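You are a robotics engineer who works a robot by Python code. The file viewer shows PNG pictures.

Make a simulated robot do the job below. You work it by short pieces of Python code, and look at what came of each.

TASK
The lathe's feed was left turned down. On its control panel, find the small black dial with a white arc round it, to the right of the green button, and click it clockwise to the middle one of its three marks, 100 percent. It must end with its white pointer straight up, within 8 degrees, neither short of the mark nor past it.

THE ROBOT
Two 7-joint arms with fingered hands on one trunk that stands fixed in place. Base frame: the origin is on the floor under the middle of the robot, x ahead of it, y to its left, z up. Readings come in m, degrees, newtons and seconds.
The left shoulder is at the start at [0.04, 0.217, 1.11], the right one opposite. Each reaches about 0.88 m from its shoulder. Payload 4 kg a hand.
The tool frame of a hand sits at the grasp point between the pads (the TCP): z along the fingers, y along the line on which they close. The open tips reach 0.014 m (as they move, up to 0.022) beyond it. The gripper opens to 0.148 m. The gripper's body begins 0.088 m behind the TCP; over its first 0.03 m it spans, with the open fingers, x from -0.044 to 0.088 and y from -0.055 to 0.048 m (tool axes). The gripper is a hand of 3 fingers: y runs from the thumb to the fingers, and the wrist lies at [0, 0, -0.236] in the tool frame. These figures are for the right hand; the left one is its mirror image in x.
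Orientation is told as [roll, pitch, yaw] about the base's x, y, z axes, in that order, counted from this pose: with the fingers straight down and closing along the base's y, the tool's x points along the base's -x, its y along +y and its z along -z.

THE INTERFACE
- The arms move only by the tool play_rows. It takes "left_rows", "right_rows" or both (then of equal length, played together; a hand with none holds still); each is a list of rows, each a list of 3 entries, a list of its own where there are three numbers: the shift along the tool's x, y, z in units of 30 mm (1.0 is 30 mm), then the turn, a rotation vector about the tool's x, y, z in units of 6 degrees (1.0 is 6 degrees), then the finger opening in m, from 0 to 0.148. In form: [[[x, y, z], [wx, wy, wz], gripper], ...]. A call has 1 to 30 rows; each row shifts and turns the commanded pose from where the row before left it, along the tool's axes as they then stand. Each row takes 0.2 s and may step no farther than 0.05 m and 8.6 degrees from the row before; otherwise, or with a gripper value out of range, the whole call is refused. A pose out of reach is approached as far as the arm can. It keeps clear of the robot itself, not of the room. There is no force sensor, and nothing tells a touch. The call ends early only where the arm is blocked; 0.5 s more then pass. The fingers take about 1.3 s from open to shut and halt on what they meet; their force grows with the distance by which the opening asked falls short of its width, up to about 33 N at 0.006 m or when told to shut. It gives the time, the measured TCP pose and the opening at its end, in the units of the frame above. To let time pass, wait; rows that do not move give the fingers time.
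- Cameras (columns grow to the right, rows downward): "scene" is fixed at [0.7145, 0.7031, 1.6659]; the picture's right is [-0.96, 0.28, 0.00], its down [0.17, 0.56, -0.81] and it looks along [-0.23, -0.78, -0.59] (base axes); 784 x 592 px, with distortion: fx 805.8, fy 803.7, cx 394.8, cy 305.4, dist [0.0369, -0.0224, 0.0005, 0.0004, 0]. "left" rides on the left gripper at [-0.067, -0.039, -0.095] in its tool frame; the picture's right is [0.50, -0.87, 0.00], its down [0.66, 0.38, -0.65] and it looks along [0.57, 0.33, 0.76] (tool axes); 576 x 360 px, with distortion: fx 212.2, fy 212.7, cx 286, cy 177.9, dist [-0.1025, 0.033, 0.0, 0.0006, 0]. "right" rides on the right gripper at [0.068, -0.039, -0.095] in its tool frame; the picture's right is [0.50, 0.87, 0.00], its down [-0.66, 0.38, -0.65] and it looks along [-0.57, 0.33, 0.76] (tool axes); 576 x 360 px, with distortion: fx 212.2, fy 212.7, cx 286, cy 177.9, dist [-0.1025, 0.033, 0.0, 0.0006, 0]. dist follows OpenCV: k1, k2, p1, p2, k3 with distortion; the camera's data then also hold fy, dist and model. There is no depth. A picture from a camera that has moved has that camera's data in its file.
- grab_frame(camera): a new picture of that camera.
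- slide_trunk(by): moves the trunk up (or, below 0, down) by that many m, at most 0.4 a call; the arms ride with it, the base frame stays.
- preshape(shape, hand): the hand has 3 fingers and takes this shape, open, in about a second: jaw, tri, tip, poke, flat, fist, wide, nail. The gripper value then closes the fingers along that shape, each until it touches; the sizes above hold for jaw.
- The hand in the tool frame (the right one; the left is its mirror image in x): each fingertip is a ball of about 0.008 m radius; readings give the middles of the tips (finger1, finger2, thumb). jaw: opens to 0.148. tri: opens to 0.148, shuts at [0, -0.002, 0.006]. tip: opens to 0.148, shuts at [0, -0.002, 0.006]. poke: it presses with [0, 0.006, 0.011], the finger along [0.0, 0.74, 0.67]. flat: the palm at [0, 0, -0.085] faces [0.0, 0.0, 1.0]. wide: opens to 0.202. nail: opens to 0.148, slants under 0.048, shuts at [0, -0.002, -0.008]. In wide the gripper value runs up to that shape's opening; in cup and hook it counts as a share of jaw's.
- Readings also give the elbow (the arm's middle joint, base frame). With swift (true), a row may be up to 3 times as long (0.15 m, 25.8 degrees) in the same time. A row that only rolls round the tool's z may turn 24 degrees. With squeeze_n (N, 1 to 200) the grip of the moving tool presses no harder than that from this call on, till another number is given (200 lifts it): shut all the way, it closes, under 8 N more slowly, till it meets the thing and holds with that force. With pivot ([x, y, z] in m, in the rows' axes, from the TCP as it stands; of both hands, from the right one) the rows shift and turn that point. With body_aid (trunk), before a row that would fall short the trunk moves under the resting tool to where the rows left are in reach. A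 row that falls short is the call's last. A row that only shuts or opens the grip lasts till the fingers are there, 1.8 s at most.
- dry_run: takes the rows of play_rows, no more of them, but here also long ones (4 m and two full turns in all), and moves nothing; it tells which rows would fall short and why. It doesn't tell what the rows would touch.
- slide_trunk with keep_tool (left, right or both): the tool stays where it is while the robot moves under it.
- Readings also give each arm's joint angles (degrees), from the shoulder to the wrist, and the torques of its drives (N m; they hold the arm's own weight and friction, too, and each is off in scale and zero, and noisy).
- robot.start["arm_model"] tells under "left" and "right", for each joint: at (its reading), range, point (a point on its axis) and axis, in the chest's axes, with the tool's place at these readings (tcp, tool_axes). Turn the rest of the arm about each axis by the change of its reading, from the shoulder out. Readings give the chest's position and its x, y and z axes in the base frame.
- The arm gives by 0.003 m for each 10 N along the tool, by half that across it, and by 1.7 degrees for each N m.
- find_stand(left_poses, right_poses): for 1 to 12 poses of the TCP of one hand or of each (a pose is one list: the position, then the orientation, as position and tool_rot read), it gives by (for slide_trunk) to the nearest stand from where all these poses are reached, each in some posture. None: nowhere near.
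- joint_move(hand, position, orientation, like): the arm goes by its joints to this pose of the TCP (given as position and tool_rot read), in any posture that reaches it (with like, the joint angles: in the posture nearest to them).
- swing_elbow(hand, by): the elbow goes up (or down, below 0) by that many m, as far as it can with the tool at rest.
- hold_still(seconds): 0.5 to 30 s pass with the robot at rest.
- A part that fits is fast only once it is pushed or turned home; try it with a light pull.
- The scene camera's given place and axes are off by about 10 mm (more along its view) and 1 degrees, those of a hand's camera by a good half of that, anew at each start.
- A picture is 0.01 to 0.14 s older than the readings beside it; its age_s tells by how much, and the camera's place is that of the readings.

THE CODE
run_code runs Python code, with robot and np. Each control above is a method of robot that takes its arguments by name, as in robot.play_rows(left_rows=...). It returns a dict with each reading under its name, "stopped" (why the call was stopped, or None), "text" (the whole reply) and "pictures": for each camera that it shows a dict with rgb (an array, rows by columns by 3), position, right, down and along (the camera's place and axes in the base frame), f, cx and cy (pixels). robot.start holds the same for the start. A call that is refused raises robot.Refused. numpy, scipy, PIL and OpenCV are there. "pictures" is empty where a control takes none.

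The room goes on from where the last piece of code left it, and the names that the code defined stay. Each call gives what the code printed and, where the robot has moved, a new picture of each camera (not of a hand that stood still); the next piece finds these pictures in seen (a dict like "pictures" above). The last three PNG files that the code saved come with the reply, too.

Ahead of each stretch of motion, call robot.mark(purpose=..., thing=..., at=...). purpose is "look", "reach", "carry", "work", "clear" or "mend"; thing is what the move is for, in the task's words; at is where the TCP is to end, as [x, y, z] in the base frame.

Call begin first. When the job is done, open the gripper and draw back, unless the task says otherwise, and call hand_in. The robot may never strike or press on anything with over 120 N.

Request:
begin()

```text
The code runs in /workdir/runs/start0.
time_s: 0.0
left_position: [0.3134, 0.2191, 1.3561]
left_tool_rot: [-0.2, 0.1, 0.0]
left_gripper_width: 0.1478
left_shape: jaw
left_fingertips: [[-0.0712, 0.0404, 0.0055], [0.0708, 0.0408, 0.0059], [0.0001, -0.0816, 0.0059]]
left_joint angles: [170.0, 25.5, -129.0, 73.2, -100.0, 162.5, -124.7]
left_joint torques: [7.32, -4.25, 3.29, -3.78, 0.11, 0.08, 0.0]
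left_elbow: [0.1183, 0.3517, 1.441]
right_position: [0.3129, -0.0225, 1.3024]
right_tool_rot: [0.0, 0.2, 0.0]
right_gripper_width: 0.1478
right_shape: jaw
right_fingertips: [[0.0707, 0.0407, 0.0056], [-0.0706, 0.041, 0.0057], [-0.0003, -0.0817, 0.0059]]
right_joint angles: [145.0, 11.9, -84.8, 77.2, -98.0, 148.8, 108.8]
right_joint torques: [10.79, 2.39, 2.99, -2.84, -0.06, 0.04, -0.07]
right_elbow: [0.2485, -0.2642, 1.4074]
trunk travel left (down, up): [-0.28, 0.226]
chest position: [0.0035, 0.0007, 1.109]
chest axes: [[1.0, 0.0, -0.003], [0.0, 1.0, -0.0007], [0.003, 0.0007, 1.0]]
at 0 s; pictures: scene, right, left
```

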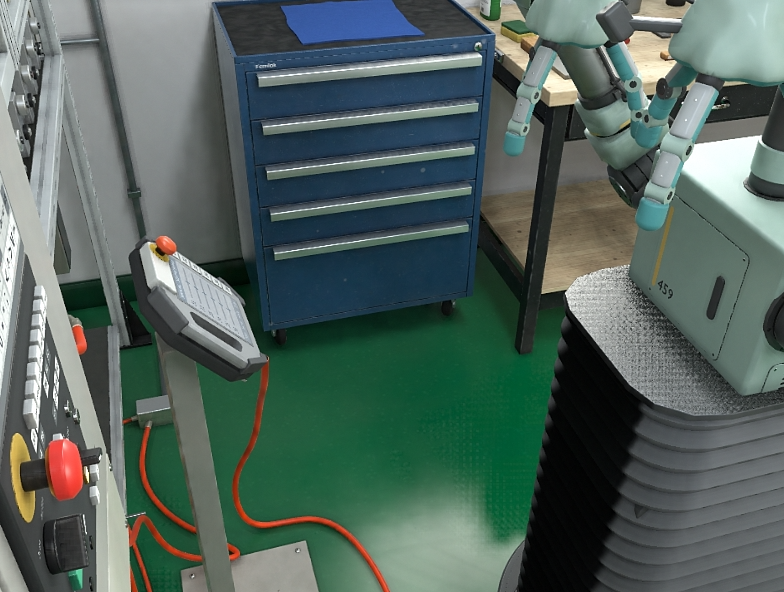

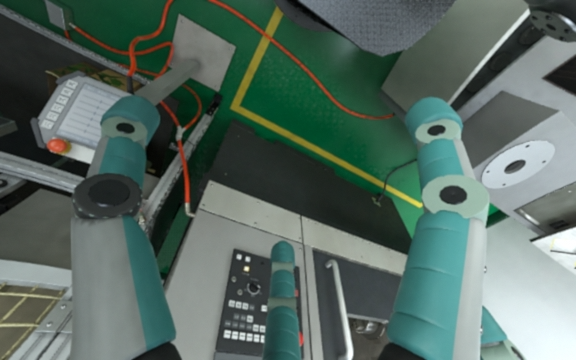

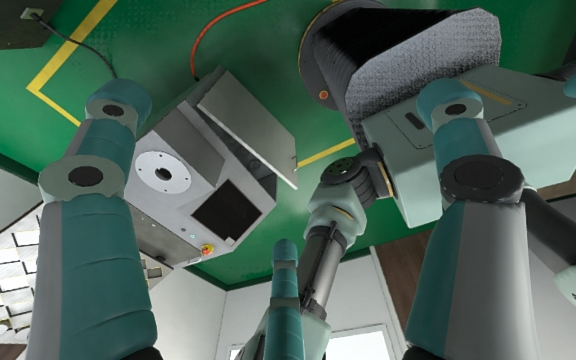

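```python
import cv2, numpy as np
from PIL import Image
print(robot.start.keys())
P=robot.start['pictures']
for k,p in P.items():
    print(k,{a:b for a,b in p.items() if a!='rgb'})
print(robot.start['arm_model'])
def crop(p,x0,y0,x1,y1,s,name):
    im=Image.fromarray(p['rgb'][y0:y1,x0:x1]); im=im.resize((int(im.width*s),int(im.height*s)),Image.BICUBIC); im.save(name)
crop(P['scene'],0,280,180,592,4,'a.png')
crop(P['right'],190,220,370,360,6,'b.png')
```

```text
dict_keys(['stopped', 'text', 'time_s', 'left_position', 'left_tool_rot', 'left_gripper_width', 'left_shape', 'left_fingertips', 'left_joint angles', 'left_joint torques', 'left_elbow', 'right_position', 'right_tool_rot', 'right_gripper_width', 'right_shape', 'right_fingertips', 'right_joint angles', 'right_joint torques', 'right_elbow', 'trunk travel left (down, up)', 'chest position', 'chest axes', 'pictures', 'arm_model'])
scene {'position': array([0.7145, 0.7031, 1.6659]), 'right': array([-0.9586,  0.2846,  0.    ]), 'down': array([ 0.1666,  0.5611, -0.8108]), 'along': array([-0.2307, -0.7773, -0.5853]), 'f': 805.8, 'cx': 394.8, 'cy': 305.4, 'fy': 803.7, 'dist': array([ 0.0369, -0.0224,  0.0005,  0.0004,  0.    ]), 'model': 'radial', 'age_s': 0.036}
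right {'position': array([ 0.2462, -0.0629,  1.3971]), 'right': array([-0.4995,  0.8664,  0.0009]), 'down': array([0.6558, 0.3774, 0.6538]), 'along': array([ 0.5661,  0.3272, -0.7566]), 'f': 212.2, 'cx': 286.0, 'cy': 177.9, 'fy': 212.7, 'dist': array([-0.1025,  0.033 ,  0.    ,  0.0006,  0.    ]), 'model': 'radial', 'age_s': 0.036}
left {'position': array([0.3809, 0.1809, 1.4514]), 'right': array([-0.4996, -0.8663, -0.001 ]), 'down': array([-0.6566,  0.3779,  0.6528]), 'along': array([-0.5651,  0.3269, -0.7576]), 'f': 212.2, 'cx': 286.0, 'cy': 177.9, 'fy': 212.7, 'dist': array([-0.1025,  0.033 ,  0.    ,  0.0006,  0.    ]), 'model': 'radial', 'age_s': 0.04}
{'left': {'at': [169.96, 25.49, -129.04, 73.22, -100.04, 162.51, -124.73], 'range': [[-66.0, 170.0], [-23.0, 147.0], [-147.0, 147.0], [2.0, 144.0], [-164.0, 164.0], [-164.0, 164.0], [-172.0, 172.0]], 'point': [[0.0366, 0.1456, 0.001], [0.0366, 0.2158, 0.0011], [0.0536, 0.2629, 0.0986], [0.1135, 0.3517, 0.3326], [0.1737, 0.3215, 0.3979], [0.3048, 0.2181, 0.4864], [0.305, 0.2181, 0.4314]], 'axis': [[0.0, -1.0, -0.0007], [-0.9852, -0.0001, 0.1714], [-0.1547, -0.4298, -0.8896], [0.7188, 0.5688, -0.3998], [-0.6936, 0.5473, -0.4683], [-0.496, 0.7113, 0.498], [-0.0051, -0.0005, 1.0]], 'slides': [False, False, False, False, False, False, False], 'tcp': [0.306, 0.2182, 0.2507], 'tool_axes': [[-1.0, -0.0001, -0.0051], [-0.0001, 1.0, 0.0005], [0.0051, 0.0005, -1.0]]}, 'right': {'at': [144.97, 11.89, -84.77, 77.23, -98.0, 148.81, 108.82], 'range': [[-66.0, 170.0], [-23.0, 147.0], [-147.0, 147.0], [2.0, 144.0], [-164.0, 164.0], [-164.0, 164.0], [-172.0, 172.0]], 'point': [[0.0366, -0.1472, 0.0008], [0.0366, -0.2173, 0.0008], [0.0979, -0.24, 0.0887], [0.2422, -0.2635, 0.3007], [0.2729, -0.1957, 0.3577], [0.3041, -0.0248, 0.432], [0.3043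, -0.0247, 0.377]], 'axis': [[0.0, -1.0, -0.0007], [0.8206, 0.0004, -0.5715], [0.5592, -0.2066, 0.8029], [-0.8279, -0.0896, 0.5536], [0.165, 0.9045, 0.3932], [-0.2772, 0.8207, -0.4995], [0.0027, 0.0017, -1.0]], 'slides': [False, False, False, False, False, False, False], 'tcp': [0.3048, -0.0244, 0.1963], 'tool_axes': [[-1.0, 0.0009, -0.0027], [0.0009, 1.0, 0.0017], [0.0027, 0.0017, -1.0]]}}
at 0 s; pictures: a.png, b.png
```

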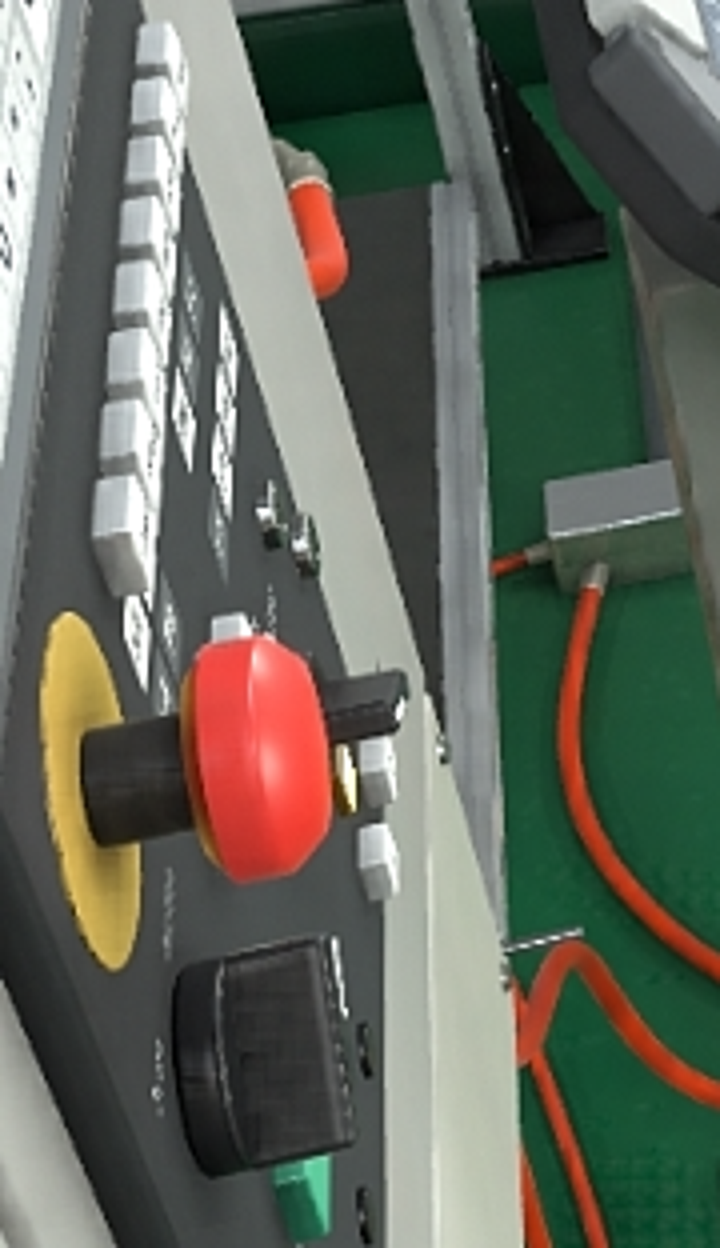

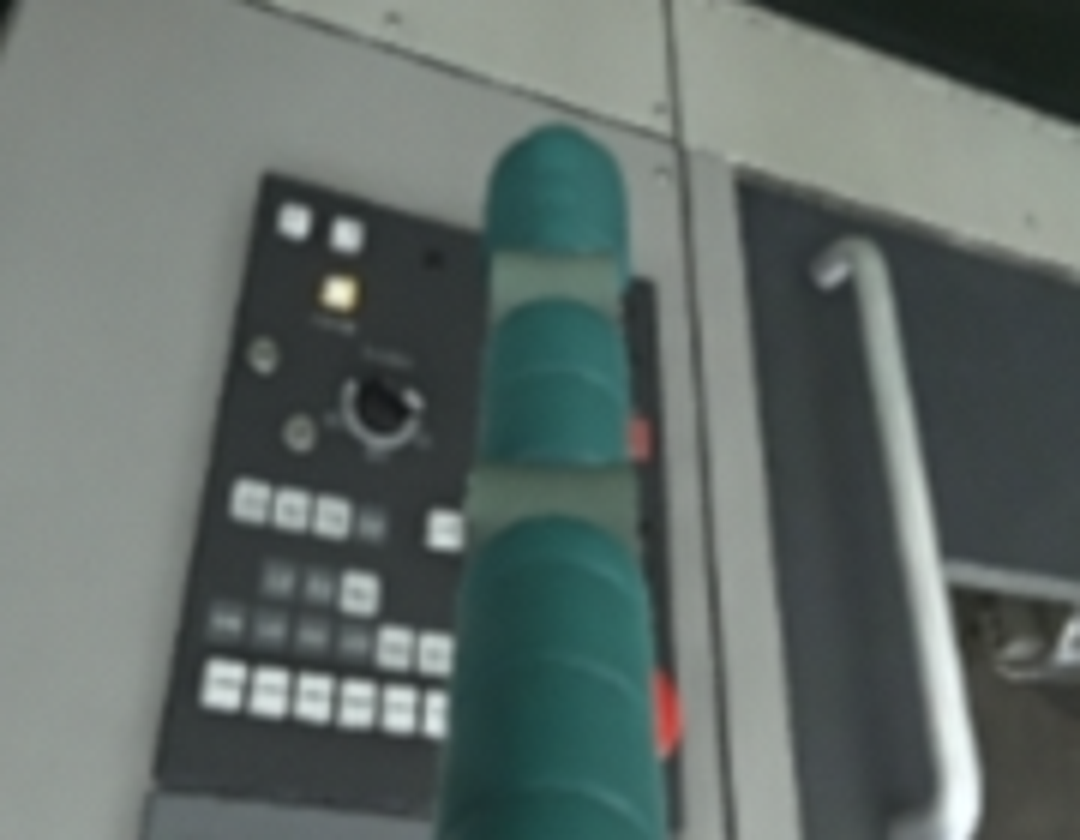

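```python
from scipy.spatial.transform import Rotation as Rot
def Kof(p): return np.array([[p['f'],0,p['cx']],[0,p['fy'],p['cy']],[0,0,1.]])
def Rc(p): return np.array([p['right'],p['down'],p['along']]).T
def ray(p,u,v):
    x=cv2.undistortPointsIter(np.array([[[u,v]]],float),Kof(p),np.array(p['dist'],float),None,None,(3,100,1e-10))[0,0]
    d=Rc(p)@np.array([x[0],x[1],1.]); return np.array(p['position']),d/np.linalg.norm(d)
def proj(p,X):
    X=np.atleast_2d(X).astype(float); Xc=(X-p['position'])@Rc(p)
    return cv2.projectPoints(Xc,np.zeros(3),np.zeros(3),Kof(p),np.array(p['dist'],float))[0][:,0]
def tri(rs):
    A=np.zeros((3,3));b=np.zeros(3)
    for o,d in rs:
        M=np.eye(3)-np.outer(d,d);A+=M;b+=M@o
    X=np.linalg.solve(A,b)
    return X,[np.linalg.norm(np.cross(X-o,d)) for o,d in rs]
def S(x,y): return ray(P['scene'],(x+.5)/4-.5,280+(y+.5)/4-.5)
def Rr(x,y): return ray(P['right'],190+(x+.5)/6-.5,220+(y+.5)/6-.5)
for n,a,b in [('dial',(395,700),(385,405)),('w1',(385,770),(293,220)),('w2',(385,865),(345,235)),('yel',(348,780),(340,293)),('key0',(175,55),(223,685)),('s1',(270,515),(300,433)),('s2',(305,545),(263,355)),('estop',(290,760),(640,715))]:
    print(n,tri([S(*a),Rr(*b)]))
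# rectified view of right camera looking along +x
def rect(p,dirv,up,f,w,h,name=None):
    a=np.array(dirv,float);a/=np.linalg.norm(a);r=np.cross(a,up);r/=np.linalg.norm(r);d=np.cross(a,r)
    uu,vv=np.meshgrid(np.arange(w)-w/2,np.arange(h)-h/2)
    D=uu[...,None]/f*r+vv[...,None]/f*d+a
    px=proj(p,D.reshape(-1,3)+p['position']).reshape(h,w,2).astype(np.float32)
    im=cv2.remap(p['rgb'],px[...,0],px[...,1],cv2.INTER_CUBIC)
    if name: Image.fromarray(im).save(name)
    return im
rect(P['right'],[1,0.3,-0.4],[0,0,1],500,900,800,'a.png');
Image.fromarray(P['scene']['rgb']).resize((1568,1184),Image.BICUBIC).save('b.png')
```

```text
dial (array([0.81946105, 0.16413499, 1.15805081]), [np.float64(0.0011581358918339988), np.float64(0.0011581358918336187)])
w1 (array([0.83528011, 0.10654439, 1.07569964]), [np.float64(0.003913436034677629), np.float64(0.003913436034677665)])
w2 (array([0.83569508, 0.13574893, 1.07498943]), [np.float64(0.00319318954651671), np.float64(0.0031931895465171804)])
yel (array([0.83721123, 0.13751529, 1.10568974]), [np.float64(0.0036449898773229365), np.float64(0.0036449898773230458)])
key0 (array([0.83261566, 0.10778662, 1.28319137]), [np.float64(0.006579590277171257), np.float64(0.006579590277171669)])
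s1 (array([0.83794096, 0.12694972, 1.17710429]), [np.float64(0.0048019205878600205), np.float64(0.004801920587859751)])
s2 (array([0.83779445, 0.10321072, 1.14621421]), [np.float64(0.005046162669766581), np.float64(0.005046162669766468)])
estop (array([0.8117264 , 0.29458785, 1.27190814]), [np.float64(0.0003324202964528323), np.float64(0.00033242029645272656)])
at 0 s; pictures: a.png, b.png
```

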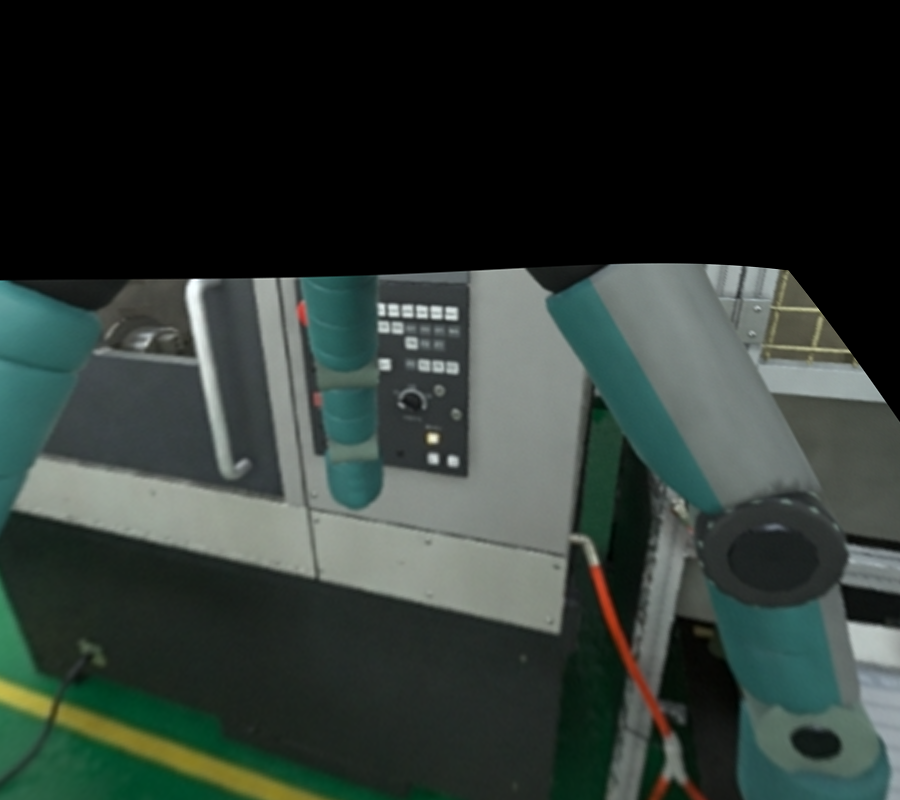

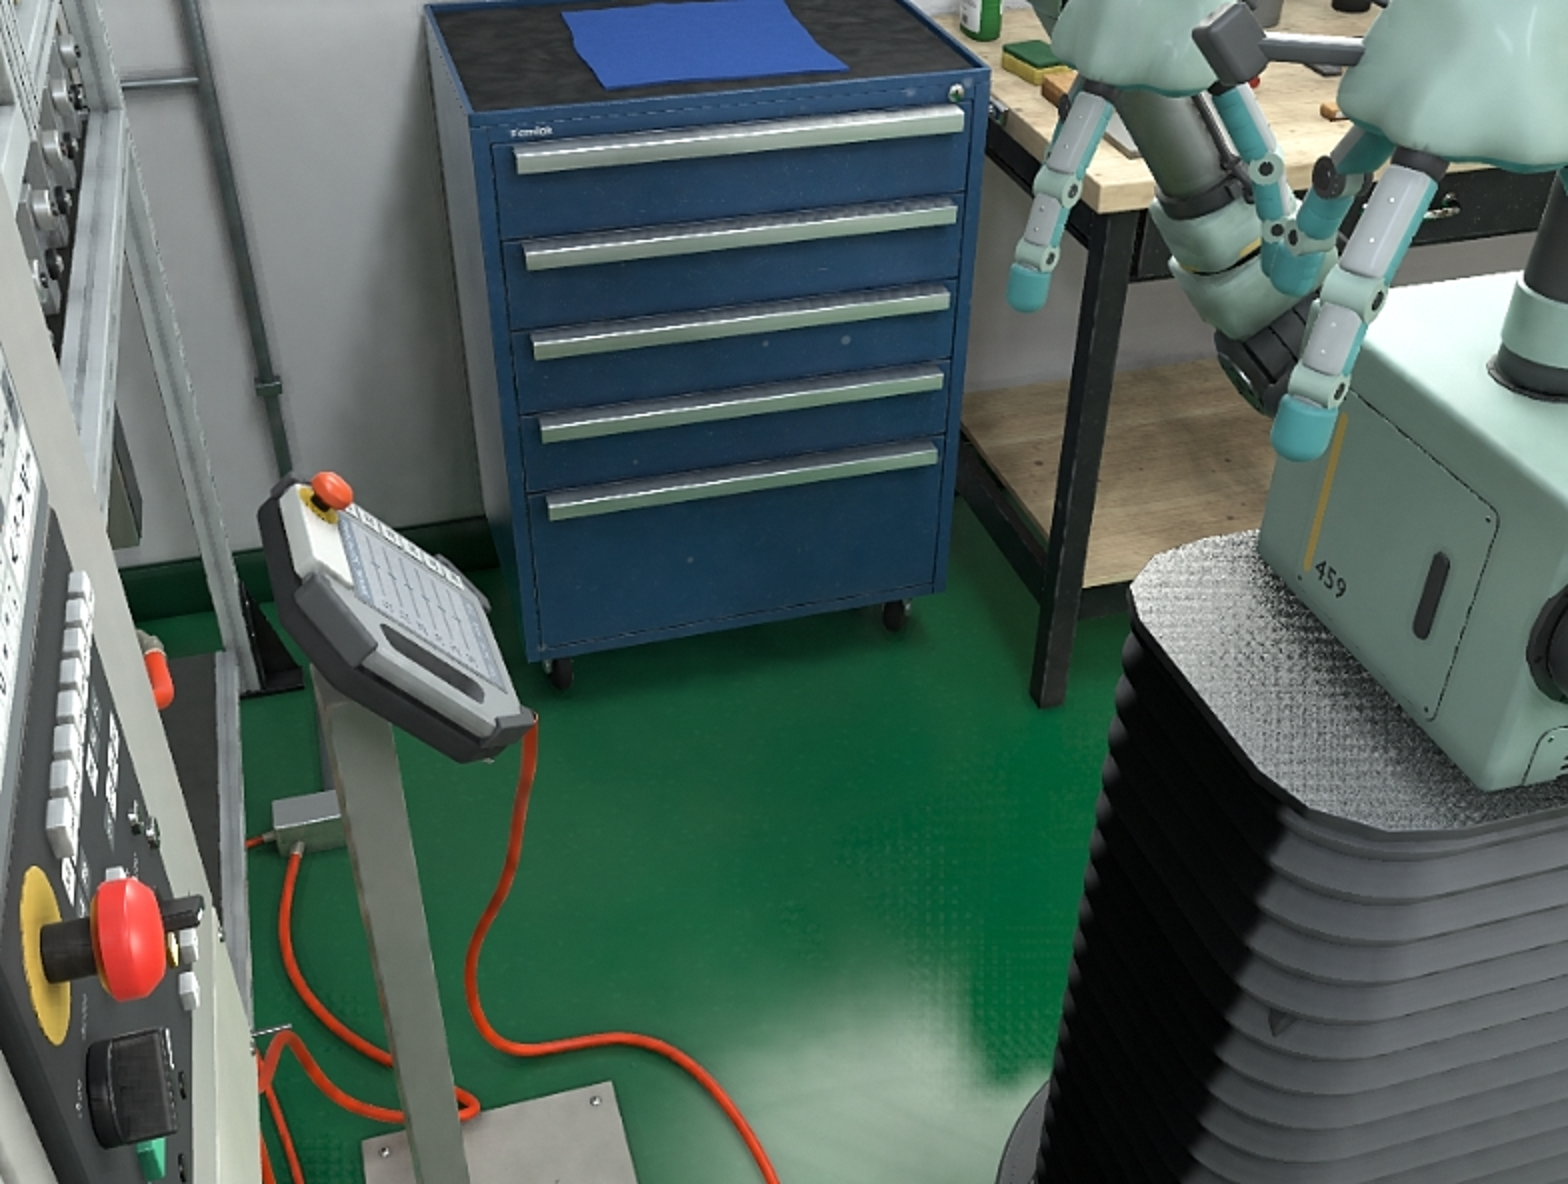

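```python
def ortho(p,x,yc,zc,half,res,name=None):
    n=int(2*half/res)
    yy,zz=np.meshgrid(yc+half-np.arange(n)*res,zc+half-np.arange(n)*res)
    X=np.stack([np.full_like(yy,x),yy,zz],-1)
    px=proj(p,X.reshape(-1,3)).reshape(n,n,2).astype(np.float32)
    im=cv2.remap(p['rgb'],px[...,0],px[...,1],cv2.INTER_CUBIC)
    if name: Image.fromarray(im).save(name)
    return im
fr=[robot.grab_frame(camera='right') for i in range(8)]
print(fr[0].keys(), fr[0]['text'])
pr=dict(fr[0]['pictures']['right']); pr['rgb']=np.mean([f['pictures']['right']['rgb'] for f in fr],0).astype(np.uint8)
ortho(pr,0.84,0.2,1.19,0.16,0.0004,'a.png');
im=ortho(pr,0.84,0.17,1.155,0.05,0.000125); Image.fromarray(np.clip(im*1.6,0,255).astype(np.uint8)).save('b.png')
crop(P['scene'],60,420,120,500,12,'c.png')
```

```text
dict_keys(['stopped', 'text', 'taken', 'pictures']) taken
at 0 s; pictures: a.png, b.png, c.png
```

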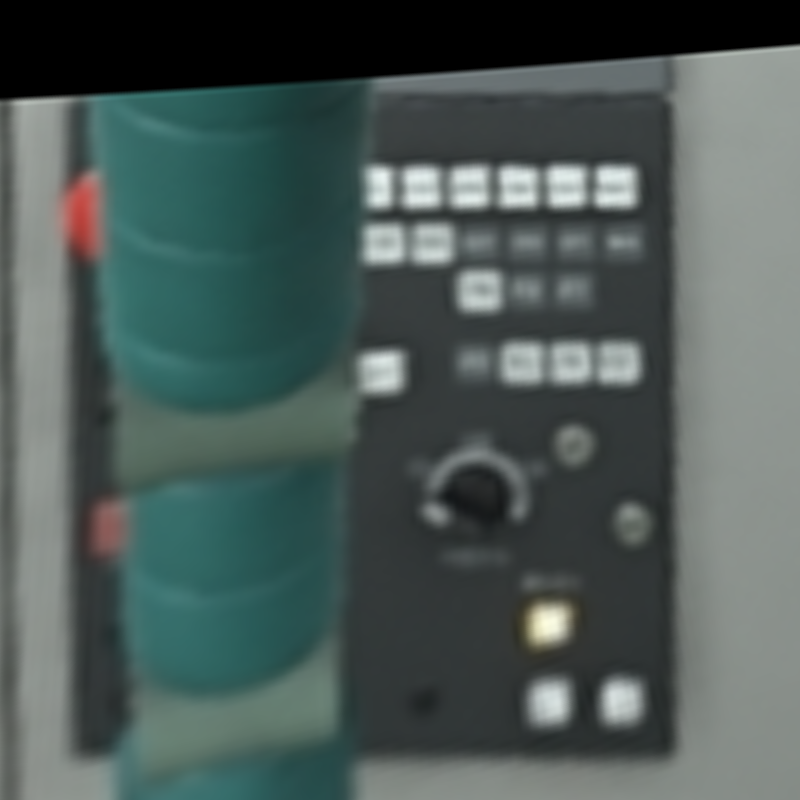

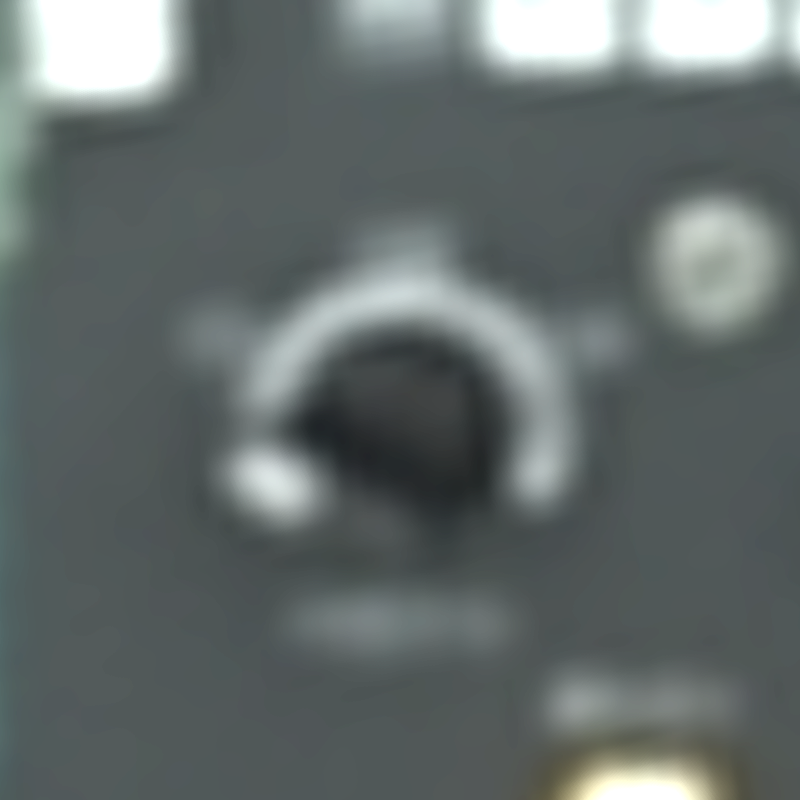

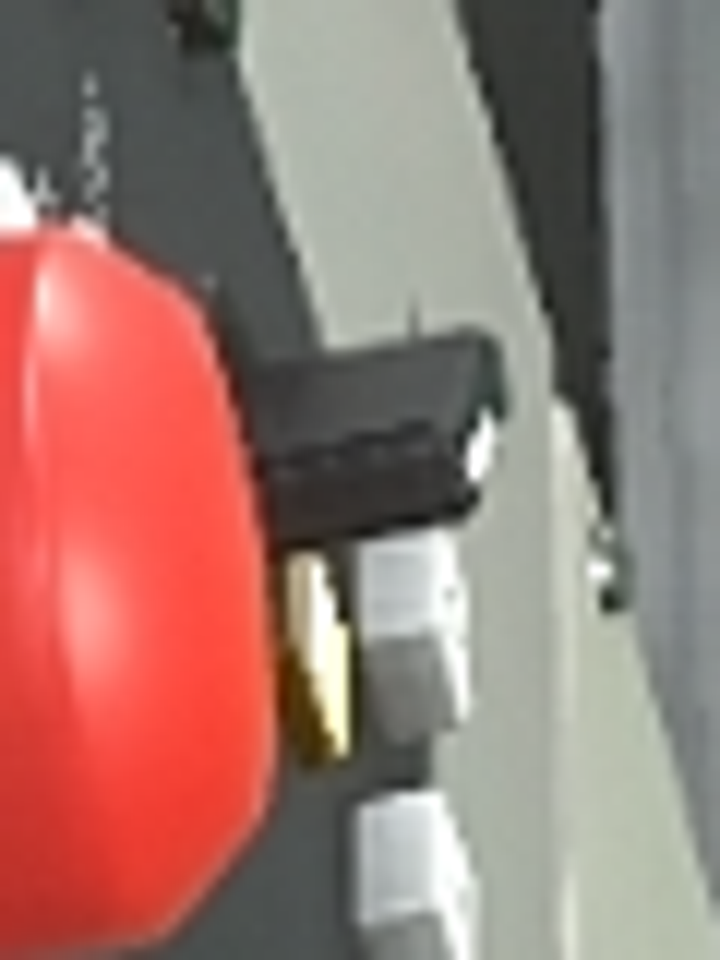

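```python
R0=np.diag([-1.,1,-1])
def Rof(rpy): return Rot.from_euler('xyz',rpy,degrees=True).as_matrix()@R0
def rpyof(R): return Rot.from_matrix(R@R0).as_euler('xyz',degrees=True)
def Rdial(th): return Rot.from_euler('x',th,degrees=True).as_matrix()@Rof([0,-90,0])
def rows_from(p,R,poses,grips):
    rows=[]
    for (q,Q),g in zip(poses,grips):
        rows.append([list(map(float,R.T@(q-p)/0.03)),list(map(float,np.degrees(Rot.from_matrix(R.T@Q).as_rotvec())/6)),float(g)])
        p,R=q,Q
    return rows
def ease(n):
    t=np.arange(1,n+1)/n
    return 0.5*(1-np.cos(np.pi*t))*0.6+0.4*t
def line(p,R,q,Q,n):
    rv=Rot.from_matrix(R.T@Q).as_rotvec()
    return [(p+(q-p)*s,R@Rot.from_rotvec(rv*s).as_matrix()) for s in ease(n)]
st=robot.start
p0=np.array(st['left_position']);Rl0=Rof(st['left_tool_rot'])
pre=np.array([0.73,0.166,1.155])
path=line(p0,Rl0,pre,Rdial(-60),20)
path2=line(pre,Rdial(-60),np.array([0.828,0.166,1.155]),Rdial(-60),4)+line(np.array([0.828,0.166,1.155]),Rdial(-60),np.array([0.828,0.166,1.155]),Rdial(5),5)
rows=rows_from(p0,Rl0,path+path2,[0.06]*29)
r=robot.dry_run(left_rows=rows);print(r)
print(robot.find_stand(left_poses=[[0.828,0.166,1.155,*rpyof(Rdial(t))] for t in (-60,-30,0.1)]))
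```

```text
{'stopped': None, 'text': 'left hand would fall short: row 16, 17, 18, 19, 20, 21, 22, 23, 24, 25, 26, 27, 28, 29 (row 16: joint 5 at its end (1 is at the shoulder); short by 0.007 m and 2.0 degrees; another posture of the arm reaches the last pose; with body_aid the robot looks for a place from which the rows are in reach)\nleft fingertips at the last pose, as now bent (base frame): [[0.834, 0.201, 1.232], [0.834, 0.214, 1.091], [0.834, 0.085, 1.15]]', 'left hand would fall short': 'row 16, 17, 18, 19, 20, 21, 22, 23, 24, 25, 26, 27, 28, 29 (row 16: joint 5 at its end (1 is at the shoulder); short by 0.007 m and 2.0 degrees; another posture of the arm reaches the last pose; with body_aid the robot looks for a place from which the rows are in reach)', 'left fingertips at the last pose, as now bent (base frame)': [[0.834, 0.201, 1.232], [0.834, 0.214, 1.091], [0.834, 0.085, 1.15]], 'pictures': {}}
{'stopped': None, 'text': 'by: 0.0', 'by': 0.0, 'pictures': {}}
at 0 s; pictures: scene
```

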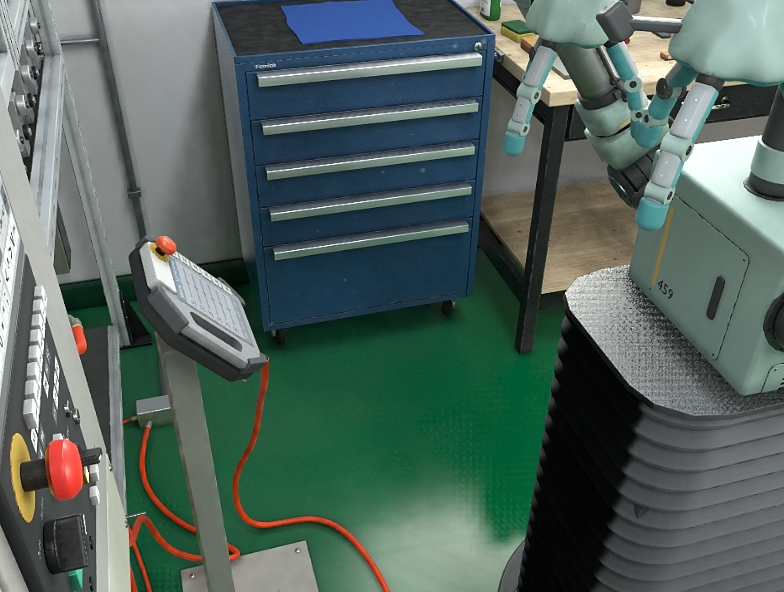

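```python
from scipy.optimize import least_squares
AM=robot.start['arm_model']['left']
Cp=np.array(st['chest position']);CR=np.array(st['chest axes']).T
at=np.array(AM['at']);rng=np.array(AM['range']);pts=np.array(AM['point']);axs=np.array(AM['axis']);axs/=np.linalg.norm(axs,axis=1)[:,None]
def fk(q,full=False):
    R=np.eye(3);t=np.zeros(3);J=[]
    for i in range(7):
        J.append(CR@(R@pts[i]+t)+Cp)
        Ri=Rot.from_rotvec(axs[i]*np.radians(q[i]-at[i])).as_matrix()
        t=R@(pts[i]-Ri@pts[i])+t;R=R@Ri
    p=CR@(R@np.array(AM['tcp'])+t)+Cp;Q=CR@R@np.array(AM['tool_axes']).T
    return (p,Q,J) if full else (p,Q)
print(fk(at))
def ik(p,Q,q0,w=1e-5):
    def f(q):
        a,B=fk(q);return np.r_[(a-p),0.2*Rot.from_matrix(Q.T@B).as_rotvec(),w*(q-q0)]
    s=least_squares(f,np.clip(q0,rng[:,0]+1.01,rng[:,1]-1.01),bounds=(rng[:,0]+1,rng[:,1]-1))
    return s.x,np.linalg.norm(s.fun[:6])
np.set_printoptions(precision=4,suppress=True,linewidth=160)
q=at.copy()
for (a,B) in path+path2:
    q,e=ik(a,B,q);print(q.round(0),round(e,4),fk(q,1)[2][3])
rs=np.random.RandomState(0)
print()
for i in range(25):
    q0=rs.uniform(rng[:,0],rng[:,1]);q,e=ik(np.array([0.828,0.166,1.155]),Rdial(-60),q0)
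    if e<1e-3: print(q.round(0),fk(q,1)[2][3])
```

```text
(array([0.3102521 , 0.21907549, 1.35862926]), array([[-1.00001530e+00, -9.85000000e-05,  2.10000000e-03],
       [-1.03570000e-04,  1.00000035e+00, -2.00000000e-04],
       [-2.09993000e-03, -1.99700000e-04, -1.00001565e+00]]))
[ 167.   28. -123.   74.  -99.  158. -116.] 0.0 [0.1334 0.3664 1.4309]
[ 164.   31. -117.   76.  -99.  153. -107.] 0.0 [0.146  0.3791 1.4207]
[ 160.   33. -112.   78.  -98.  147.  -97.] 0.0 [0.1587 0.3918 1.409 ]
[ 157.   35. -107.   81.  -97.  140.  -88.] 0.0 [0.1711 0.4043 1.3959]
[ 153.   38. -102.   84.  -98.  133.  -78.] 0.0 [0.183  0.4166 1.3816]
[150.  40. -98.  88. -98. 125. -69.] 0.0 [0.1943 0.4284 1.3659]
[ 146.   42.  -95.   92. -100.  118.  -59.] 0.0 [0.2051 0.4396 1.3492]
[ 142.   44.  -92.   97. -103.  110.  -50.] 0.0 [0.2156 0.4495 1.3316]
[ 138.   46.  -90.  101. -107.  102.  -41.] 0.0 [0.226  0.4578 1.3136]
[ 133.   47.  -89.  105. -113.   95.  -31.] 0.0 [0.2367 0.4638 1.2955]
[ 129.   48.  -88.  108. -120.   89.  -22.] 0.0 [0.2482 0.4672 1.2775]
[ 124.   48.  -88.  111. -129.   84.  -12.] 0.0 [0.2609 0.4677 1.2597]
[ 119.   47.  -88.  113. -140.   80.   -3.] 0.0 [0.2747 0.4651 1.2418]
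[ 114.   46.  -88.  113. -150.   78.    6.] 0.0 [0.2894 0.4598 1.2236]
[ 110.   45.  -89.  112. -161.   77.   13.] 0.0 [0.3039 0.4522 1.2054]
[ 131.   37. -124.  110. -163.   60.   48.] 0.0062 [0.2823 0.4166 1.2984]
[ 132.   32. -129.  105. -163.   57.   56.] 0.02 [0.2908 0.3914 1.312 ]
[ 135.   25. -138.  102. -163.   55.   67.] 0.0306 [0.2963 0.3512 1.3345]
[ 137.   17. -146.   98. -163.   55.   79.] 0.0375 [0.3018 0.3053 1.3505]
[ 135.   15. -146.   96. -163.   57.   80.] 0.0421 [0.3112 0.2936 1.344 ]
[ 133.   14. -146.   91. -163.   54.   81.] 0.0396 [0.3207 0.2894 1.3339]
[ 129.   13. -146.   83. -163.   50.   81.] 0.035 [0.3365 0.281  1.3155]
[ 125.   11. -146.   74. -163.   45.   82.] 0.0295 [0.352  0.2709 1.2943]
[ 122.   10. -146.   68. -163.   41.   83.] 0.0258 [0.3613 0.2639 1.2797]
[ 122.   10. -146.   68. -163.   41.   74.] 0.0258 [0.3613 0.2639 1.2797]
[ 122.   10. -146.   68. -163.   41.   59.] 0.0258 [0.3613 0.2639 1.2797]
[ 122.   10. -146.   68. -163.   41.   42.] 0.0258 [0.3613 0.2639 1.2797]
[ 122.   10. -146.   68. -163.   41.   27.] 0.0258 [0.3613 0.264  1.2797]
[ 122.   10. -146.   68. -163.   41.   18.] 0.0258 [0.3613 0.264  1.2797]

[ 64.  -4.  -4.  73.   7. -54. 171.] [0.3799 0.1904 0.975 ]
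[  75.   19.  -48.   73.   16.  -57. -144.] [0.3861 0.3119 1.0355]
[  83.   24.  -68.   73.   18.  -56. -128.] [0.3847 0.3378 1.0808]
[  68.   10.  -29.   73.   12.  -56. -162.] [0.3852 0.2685 0.9978]
[  70.   14.  -37.   73.   14.  -57. -154.] [0.3859 0.2893 1.0125]
[ 120.   13. -146.   73.   23.  -48.  -61.] [0.3642 0.2809 1.2684]
[ 64.  -9.   5.  73. 158.  53. -47.] [0.3772 0.1622 0.9767]
[ 68. -22.  29.  73. 157.  50. -71.] [0.3686 0.0932 1.0041]
[ 64.  -7.   2.  73.   6. -54. 165.] [0.3782 0.1728 0.9754]
[  66.    6.  -21.   73.   11.  -56. -171.] [0.3839 0.2441 0.9859]
[ 64.  -1.  -8.  73. 159.  55. -33.] [0.3812 0.2051 0.9762]
[ 68. -22.  29.  73. 157.  50. -71.] [0.3686 0.0932 1.0041]
[  71.   15.  -38.   73.   14.  -57. -154.] [0.3859 0.291  1.014 ]
at 0 s; pictures: none, as the robot has not moved
```

```python
G=np.array([0.828,0.166,1.155])
for th in (-60,120):
  for q0 in ([83,24,-68,73,18,-56,-128],[95,25,-90,73,20,-54,-105],[105,22,-115,73,20,-54,-90],[70,14,-37,73,159,55,0]):
    q0=np.array(q0,float)
    if th==120: q0[6]=(q0[6]+360)%360-180
    qg,e=ik(G,Rdial(th),q0); qe,e2=ik(G,Rdial(th+65),qg); qp,e3=ik(pre,Rdial(th),qg)
    print(th,qp.round(0),qg.round(0),qe.round(0),round(e,4),round(e2,4),round(e3,4))
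    for s in np.linspace(0,1,7):
        a,B,J=fk(at+(qp-at)*s,1);print('    ',a,B[:,2].round(2),B[:,1].round(2),J[3].round(2))
```

```text
-60 [  78.   32.  -63.  101.   26.  -79. -121.] [  83.   24.  -68.   73.   18.  -56. -128.] [  97.   26.  -95.   73.   21.  -54. -171.] 0.0 0.0 0.0
     [0.3103 0.2191 1.3586] [ 0. -0. -1.] [-0.  1. -0.] [0.12 0.35 1.44]
     [0.4184 0.157  1.2896] [ 0.12 -0.13 -0.98] [ 0.61  0.79 -0.02] [0.2  0.36 1.41]
     [0.4808 0.0264 1.254 ] [ 0.16 -0.58 -0.8 ] [ 0.9   0.43 -0.13] [0.27 0.36 1.36]
     [ 0.5162 -0.0727  1.2917] [ 0.17 -0.94 -0.31] [ 0.95  0.24 -0.22] [0.32 0.37 1.29]
     [ 0.5899 -0.0654  1.3418] [ 0.41 -0.89  0.22] [ 0.86  0.29 -0.41] [0.35 0.37 1.22]
     [0.6892 0.0354 1.3004] [ 0.81 -0.49  0.34] [ 0.56  0.42 -0.71] [0.37 0.38 1.14]
     [0.73  0.166 1.155] [ 1. -0.  0.] [ 0.    0.5  -0.87] [0.36 0.39 1.06]
-60 [  95.   36.  -89.  101.   28.  -77. -101.] [  96.   26.  -92.   73.   21.  -55. -108.] [ 110.   22. -120.   73.   23.  -52. -150.] 0.0 0.0 0.0
     [0.3103 0.2191 1.3586] [ 0. -0. -1.] [-0.  1. -0.] [0.12 0.35 1.44]
     [0.4165 0.1771 1.2944] [ 0.14 -0.1  -0.99] [ 0.51  0.86 -0.02] [0.18 0.36 1.41]
     [0.4922 0.0679 1.2551] [ 0.23 -0.51 -0.83] [ 0.78  0.6  -0.16] [0.24 0.37 1.37]
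     [ 0.5437 -0.026   1.2731] [ 0.29 -0.86 -0.42] [ 0.84  0.44 -0.32] [0.29 0.38 1.32]
     [ 0.6158 -0.0336  1.3051] [ 0.51 -0.86  0.04] [ 0.74  0.42 -0.53] [0.32 0.39 1.27]
     [0.6991 0.0472 1.2701] [ 0.84 -0.5   0.2 ] [ 0.45  0.46 -0.76] [0.35 0.4  1.2 ]
     [0.73  0.166 1.155] [ 1. -0.  0.] [ 0.    0.5  -0.87] [0.35 0.41 1.14]
-60 [ 110.   33. -112.  101.   29.  -75.  -84.] [ 107.   23. -114.   73.   23.  -52.  -90.] [ 119.   14. -144.   73.   23.  -48. -128.] 0.0 0.0 0.0
     [0.3103 0.2191 1.3586] [ 0. -0. -1.] [-0.  1. -0.] [0.12 0.35 1.44]
     [0.4135 0.1911 1.2986] [ 0.15 -0.07 -0.99] [ 0.42  0.91 -0.  ] [0.17 0.36 1.42]
     [0.497  0.0986 1.2556] [ 0.27 -0.42 -0.86] [ 0.65  0.74 -0.15] [0.22 0.37 1.39]
     [0.5592 0.0097 1.2572] [ 0.38 -0.76 -0.53] [ 0.7   0.61 -0.37] [0.26 0.37 1.35]
     [ 0.631  -0.0089  1.2746] [ 0.59 -0.8  -0.13] [ 0.6   0.53 -0.6 ] [0.3  0.38 1.31]
     [0.7048 0.0564 1.2453] [ 0.87 -0.49  0.07] [ 0.35  0.5  -0.79] [0.33 0.39 1.26]
     [0.73  0.166 1.155] [ 1. -0. -0.] [ 0.    0.5  -0.87] [0.34 0.39 1.21]
-60 [ 63.  21. -37. 101. 156.  80. -11.] [ 69.  13. -34.  73. 163.  57.  -7.] [ 69.  13. -34.  73. 163.  57. -72.] 0.0 0.0 0.0
     [0.3103 0.2191 1.3586] [ 0. -0. -1.] [-0.  1. -0.] [0.12 0.35 1.44]
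     [0.2587 0.096  1.3333] [-0.56 -0.27 -0.78] [ 0.2   0.87 -0.45] [0.21 0.34 1.41]
     [0.2126 0.0617 1.4082] [-0.96 -0.24 -0.13] [-0.06  0.65 -0.76] [0.29 0.34 1.35]
     [0.284  0.1169 1.5119] [-0.78  0.08  0.63] [-0.47  0.6  -0.65] [0.35 0.33 1.27]
     [0.4765 0.1972 1.5109] [-0.03  0.41  0.91] [-0.49  0.79 -0.37] [0.38 0.33 1.17]
     [0.6648 0.2202 1.3578] [0.73 0.41 0.55] [-0.15  0.88 -0.45] [0.39 0.33 1.07]
     [0.73  0.166 1.155] [ 1. -0.  0.] [ 0.    0.5  -0.87] [0.36 0.33 0.97]
120 [ 78.  32. -63. 101.  26. -79.  59.] [ 83.  24. -68.  73.  18. -56.  52.] [ 97.  26. -95.  73.  21. -54.   9.] 0.0 0.0 0.0
     [0.3103 0.2191 1.3586] [ 0. -0. -1.] [-0.  1. -0.] [0.12 0.35 1.44]
     [0.4184 0.157  1.2896] [ 0.12 -0.13 -0.98] [ 0.14  0.98 -0.11] [0.2  0.36 1.41]
     [0.4808 0.0265 1.254 ] [ 0.16 -0.58 -0.8 ] [ 0.09  0.82 -0.57] [0.27 0.36 1.36]
     [ 0.5163 -0.0726  1.2916] [ 0.17 -0.94 -0.31] [-0.28  0.26 -0.93] [0.32 0.37 1.29]
     [ 0.5899 -0.0653  1.3417] [ 0.41 -0.89  0.22] [-0.69 -0.45 -0.56] [0.35 0.37 1.22]
     [0.6892 0.0354 1.3003] [ 0.81 -0.49  0.34] [-0.58 -0.75  0.31] [0.37 0.38 1.14]
     [0.73  0.166 1.155] [ 1. -0.  0.] [-0.   -0.5   0.87] [0.36 0.39 1.06]
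120 [ 95.  36. -89. 101.  28. -77.  79.] [ 96.  26. -92.  73.  21. -55.  72.] [ 110.   22. -120.   73.   23.  -52.   30.] 0.0 0.0 0.0
     [0.3103 0.2191 1.3586] [ 0. -0. -1.] [-0.  1. -0.] [0.12 0.35 1.44]
     [0.4165 0.1772 1.2944] [ 0.14 -0.1  -0.99] [ 0.02  0.99 -0.1 ] [0.18 0.36 1.41]
     [0.4922 0.068  1.2551] [ 0.23 -0.51 -0.83] [-0.11  0.83 -0.54] [0.24 0.37 1.37]
     [ 0.5437 -0.0259  1.273 ] [ 0.29 -0.86 -0.43] [-0.46  0.26 -0.85] [0.29 0.38 1.32]
     [ 0.6157 -0.0335  1.305 ] [ 0.51 -0.86  0.04] [-0.75 -0.47 -0.47] [0.32 0.39 1.27]
     [0.6991 0.0472 1.2701] [ 0.84 -0.5   0.2 ] [-0.54 -0.76  0.35] [0.35 0.4  1.2 ]
     [0.73  0.166 1.155] [ 1. -0.  0.] [-0.   -0.5   0.87] [0.35 0.41 1.14]
120 [ 110.   33. -112.  101.   29.  -75.   96.] [ 107.   23. -114.   73.   23.  -52.   90.] [ 119.   14. -144.   73.   23.  -48.   52.] 0.0 0.0 0.0
     [0.3103 0.2191 1.3586] [ 0. -0. -1.] [-0.  1. -0.] [0.12 0.35 1.44]
     [0.4135 0.1912 1.2986] [ 0.15 -0.07 -0.99] [-0.09  0.99 -0.09] [0.17 0.36 1.42]
     [0.4969 0.0987 1.2556] [ 0.27 -0.42 -0.86] [-0.28  0.82 -0.49] [0.22 0.37 1.39]
     [0.5592 0.0098 1.2571] [ 0.38 -0.76 -0.53] [-0.6   0.24 -0.76] [0.26 0.37 1.35]
     [ 0.631  -0.0087  1.2745] [ 0.59 -0.8  -0.13] [-0.77 -0.5  -0.39] [0.3  0.38 1.31]
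     [0.7047 0.0564 1.2452] [ 0.87 -0.49  0.07] [-0.48 -0.79  0.38] [0.33 0.39 1.26]
     [0.73  0.166 1.155] [ 1. -0. -0.] [-0.   -0.5   0.87] [0.34 0.39 1.21]
120 [  74.   31.  -58.  101.  160.   80. -171.] [  75.   19.  -51.   73.  163.   57. -171.] [ 106.   24. -119.   73.  163.   54. -171.] 0.0046 0.0205 0.0
     [0.3103 0.2191 1.3586] [ 0. -0. -1.] [-0.  1. -0.] [0.12 0.35 1.44]
     [0.2626 0.1088 1.3362] [-0.54 -0.31 -0.78] [ 0.51  0.62 -0.6 ] [0.2  0.35 1.41]
     [0.225  0.0728 1.4099] [-0.93 -0.35 -0.13] [ 0.2  -0.15 -0.97] [0.27 0.36 1.36]
     [0.2945 0.1172 1.5121] [-0.77 -0.09  0.63] [-0.4  -0.7  -0.59] [0.33 0.36 1.29]
     [0.4773 0.1915 1.5188] [-0.07  0.24  0.97] [-0.58 -0.8   0.15] [0.36 0.37 1.21]
     [0.6633 0.2194 1.3726] [0.7  0.31 0.64] [-0.32 -0.66  0.67] [0.37 0.37 1.12]
     [0.73  0.166 1.155] [ 1. -0.  0.] [-0.   -0.5   0.87] [0.36 0.38 1.04]
at 0 s; pictures: none, as the robot has not moved
```

```python
print('pendant estop',tri([ray(P['scene'],166,245),ray(P['right'],58,146)]))
pre=np.array([0.735,0.166,1.155])
pr0=np.array(st['right_position']);Rr0=Rof(st['right_tool_rot'])
tipsL=np.array(st['left_fingertips']);tipsR=pr0+np.array(st['right_fingertips'])@Rr0.T
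rp=np.vstack([tipsR,tipsR*0.5+0.5*(pr0+[0,0,0.2]),pr0+[0,0,0.12],pr0+[0,0,0.236],P['right']['position']])
for q0 in ([95,36,-89,101,28,-77,-101],[110,33,-112,101,29,-75,-84],[118,28,-126,101,29,-73,-74],[124,22,-138,101,29,-71,-65]):
    qp,e=ik(pre,Rdial(-60),np.array(q0,float)); dev=0;cl=9;xm=0
    for s in np.linspace(0,1,41):
        a,B=fk(at+(qp-at)*s); u=(pre-p0)/np.linalg.norm(pre-p0)
        dev=max(dev,np.linalg.norm(np.cross(a-p0,u)))
        L=a+np.vstack([tipsL,[[-0.067,-0.039,-0.095],[0,0,-0.12]]])@B.T
        cl=min(cl,np.linalg.norm(L[:,None]-rp[None],axis=2).min());xm=max(xm,L[:,0].max())
    print(qp.round(0),round(e,4),'dev',round(dev,3),'clear',round(cl,3),'xmax',round(xm,3))
```

```text
pendant estop (array([ 0.746 , -0.4235,  0.9963]), [np.float64(0.012026750233108178), np.float64(0.01202675023310799)])
[  95.   35.  -89.  100.   28.  -76. -102.] 0.0 dev 0.238 clear 0.053 xmax 0.755
[ 110.   33. -112.  100.   29.  -74.  -85.] 0.0 dev 0.202 clear 0.069 xmax 0.758
[ 119.   29. -126.  100.   29.  -72.  -74.] 0.0 dev 0.182 clear 0.08 xmax 0.758
[ 125.   24. -137.  100.   29.  -70.  -63.] 0.0 dev 0.166 clear 0.088 xmax 0.758
at 0 s; pictures: none, as the robot has not moved
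```

```python
robot.mark(purpose='reach',thing='small black feed dial',at=[0.828,0.166,1.155])
r=robot.joint_move(hand='left',position=[float(x) for x in pre],orientation=[float(x) for x in rpyof(Rdial(-60))],like=[119,29,-126,100,29,-72,-74])
print(r['text'])
```

```text
time_s: 7.0
left_position: [0.7357, 0.1661, 1.155]
left_tool_rot: [-89.7, -30.0, 89.8]
left_gripper_width: 0.1478
left_shape: jaw
left_fingertips: [[-0.0712, 0.0404, 0.0055], [0.0708, 0.0408, 0.0059], [0.0001, -0.0816, 0.0059]]
left_joint angles: [118.1, 30.0, -123.8, 101.1, 29.7, -72.9, -75.1]
left_joint torques: [18.67, -1.24, 6.81, -2.22, -0.49, -0.55, 0.08]
left_elbow: [0.3372, 0.3792, 1.2492]
right_position: [0.3131, -0.0223, 1.3026]
right_tool_rot: [0.0, 0.2, 0.0]
right_gripper_width: 0.1478
right_shape: jaw
right_fingertips: [[0.0707, 0.0407, 0.0056], [-0.0706, 0.041, 0.0057], [-0.0003, -0.0817, 0.0059]]
right_joint angles: [144.9, 11.9, -84.4, 77.6, -97.9, 148.7, 109.4]
right_joint torques: [10.57, 2.01, 2.8, -2.75, -0.06, 0.06, -0.08]
right_elbow: [0.2465, -0.2621, 1.4116]
trunk travel left (down, up): [-0.28, 0.226]
chest position: [0.0059, 0.0012, 1.1111]
chest axes: [[1.0, 0.0, -0.0042], [0.0, 1.0, -0.0007], [0.0042, 0.0007, 1.0]]
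at 7 s; pictures: scene, left
```

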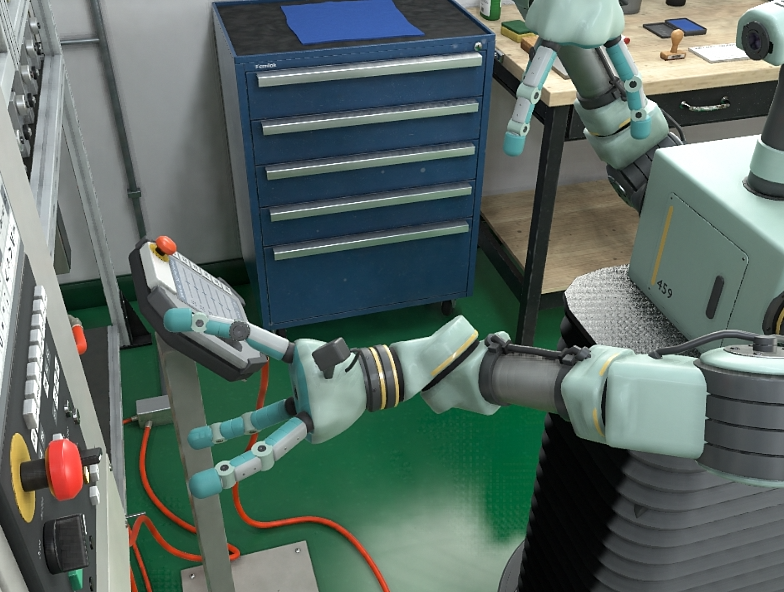

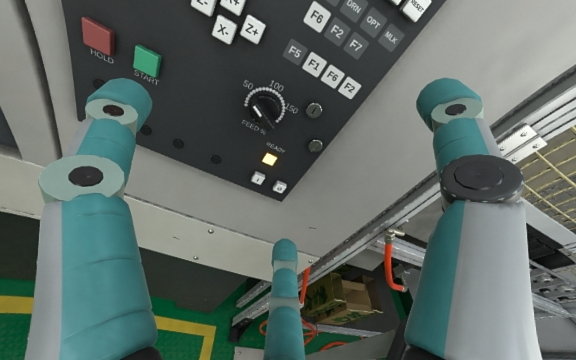

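```python
def avg(cam,n=8):
    fr=[robot.grab_frame(camera=cam)['pictures'][cam] for i in range(n)]
    p=dict(fr[-1]);p['rgb']=np.mean([f['rgb'] for f in fr],0).round().astype(np.uint8);return p
r1=r; L1=avg('left');S1=avg('scene')
print({a:b for a,b in L1.items() if a!='rgb'})
def pose(r): return np.array(r['left_position']),Rof(r['left_tool_rot'])
p1,R1=pose(r1)
tips1=p1+np.array(r1['left_fingertips'])@R1.T
print(tips1,proj(L1,tips1),proj(S1,tips1))
crop(L1,220,60,340,210,7,'a.png')
ortho(L1,0.84,0.2,1.17,0.14,0.0003,'b.png');
crop(S1,20,280,260,530,4,'c.png')
```

```text
{'position': array([0.6404, 0.2036, 1.2231]), 'right': array([ 0.0003, -0.8673,  0.4979]), 'down': array([-0.6567, -0.3757, -0.6541]), 'along': array([ 0.7542, -0.3267, -0.5696]), 'f': 212.2, 'cx': 286.0, 'cy': 177.9, 'fy': 212.7, 'dist': array([-0.1025,  0.033 ,  0.    ,  0.0006,  0.    ]), 'model': 'radial', 'age_s': 0.019}
[[0.7413 0.248  1.1556]
 [0.7412 0.1252 1.0842]
 [0.7419 0.1252 1.2256]] [[141.6049 100.0184]
 [284.737  240.9491]
 [424.6682 100.0352]] [[200.5224 508.8004]
 [198.6513 461.6704]
 [174.9078 348.341 ]]
at 7 s; pictures: a.png, b.png, c.png
```

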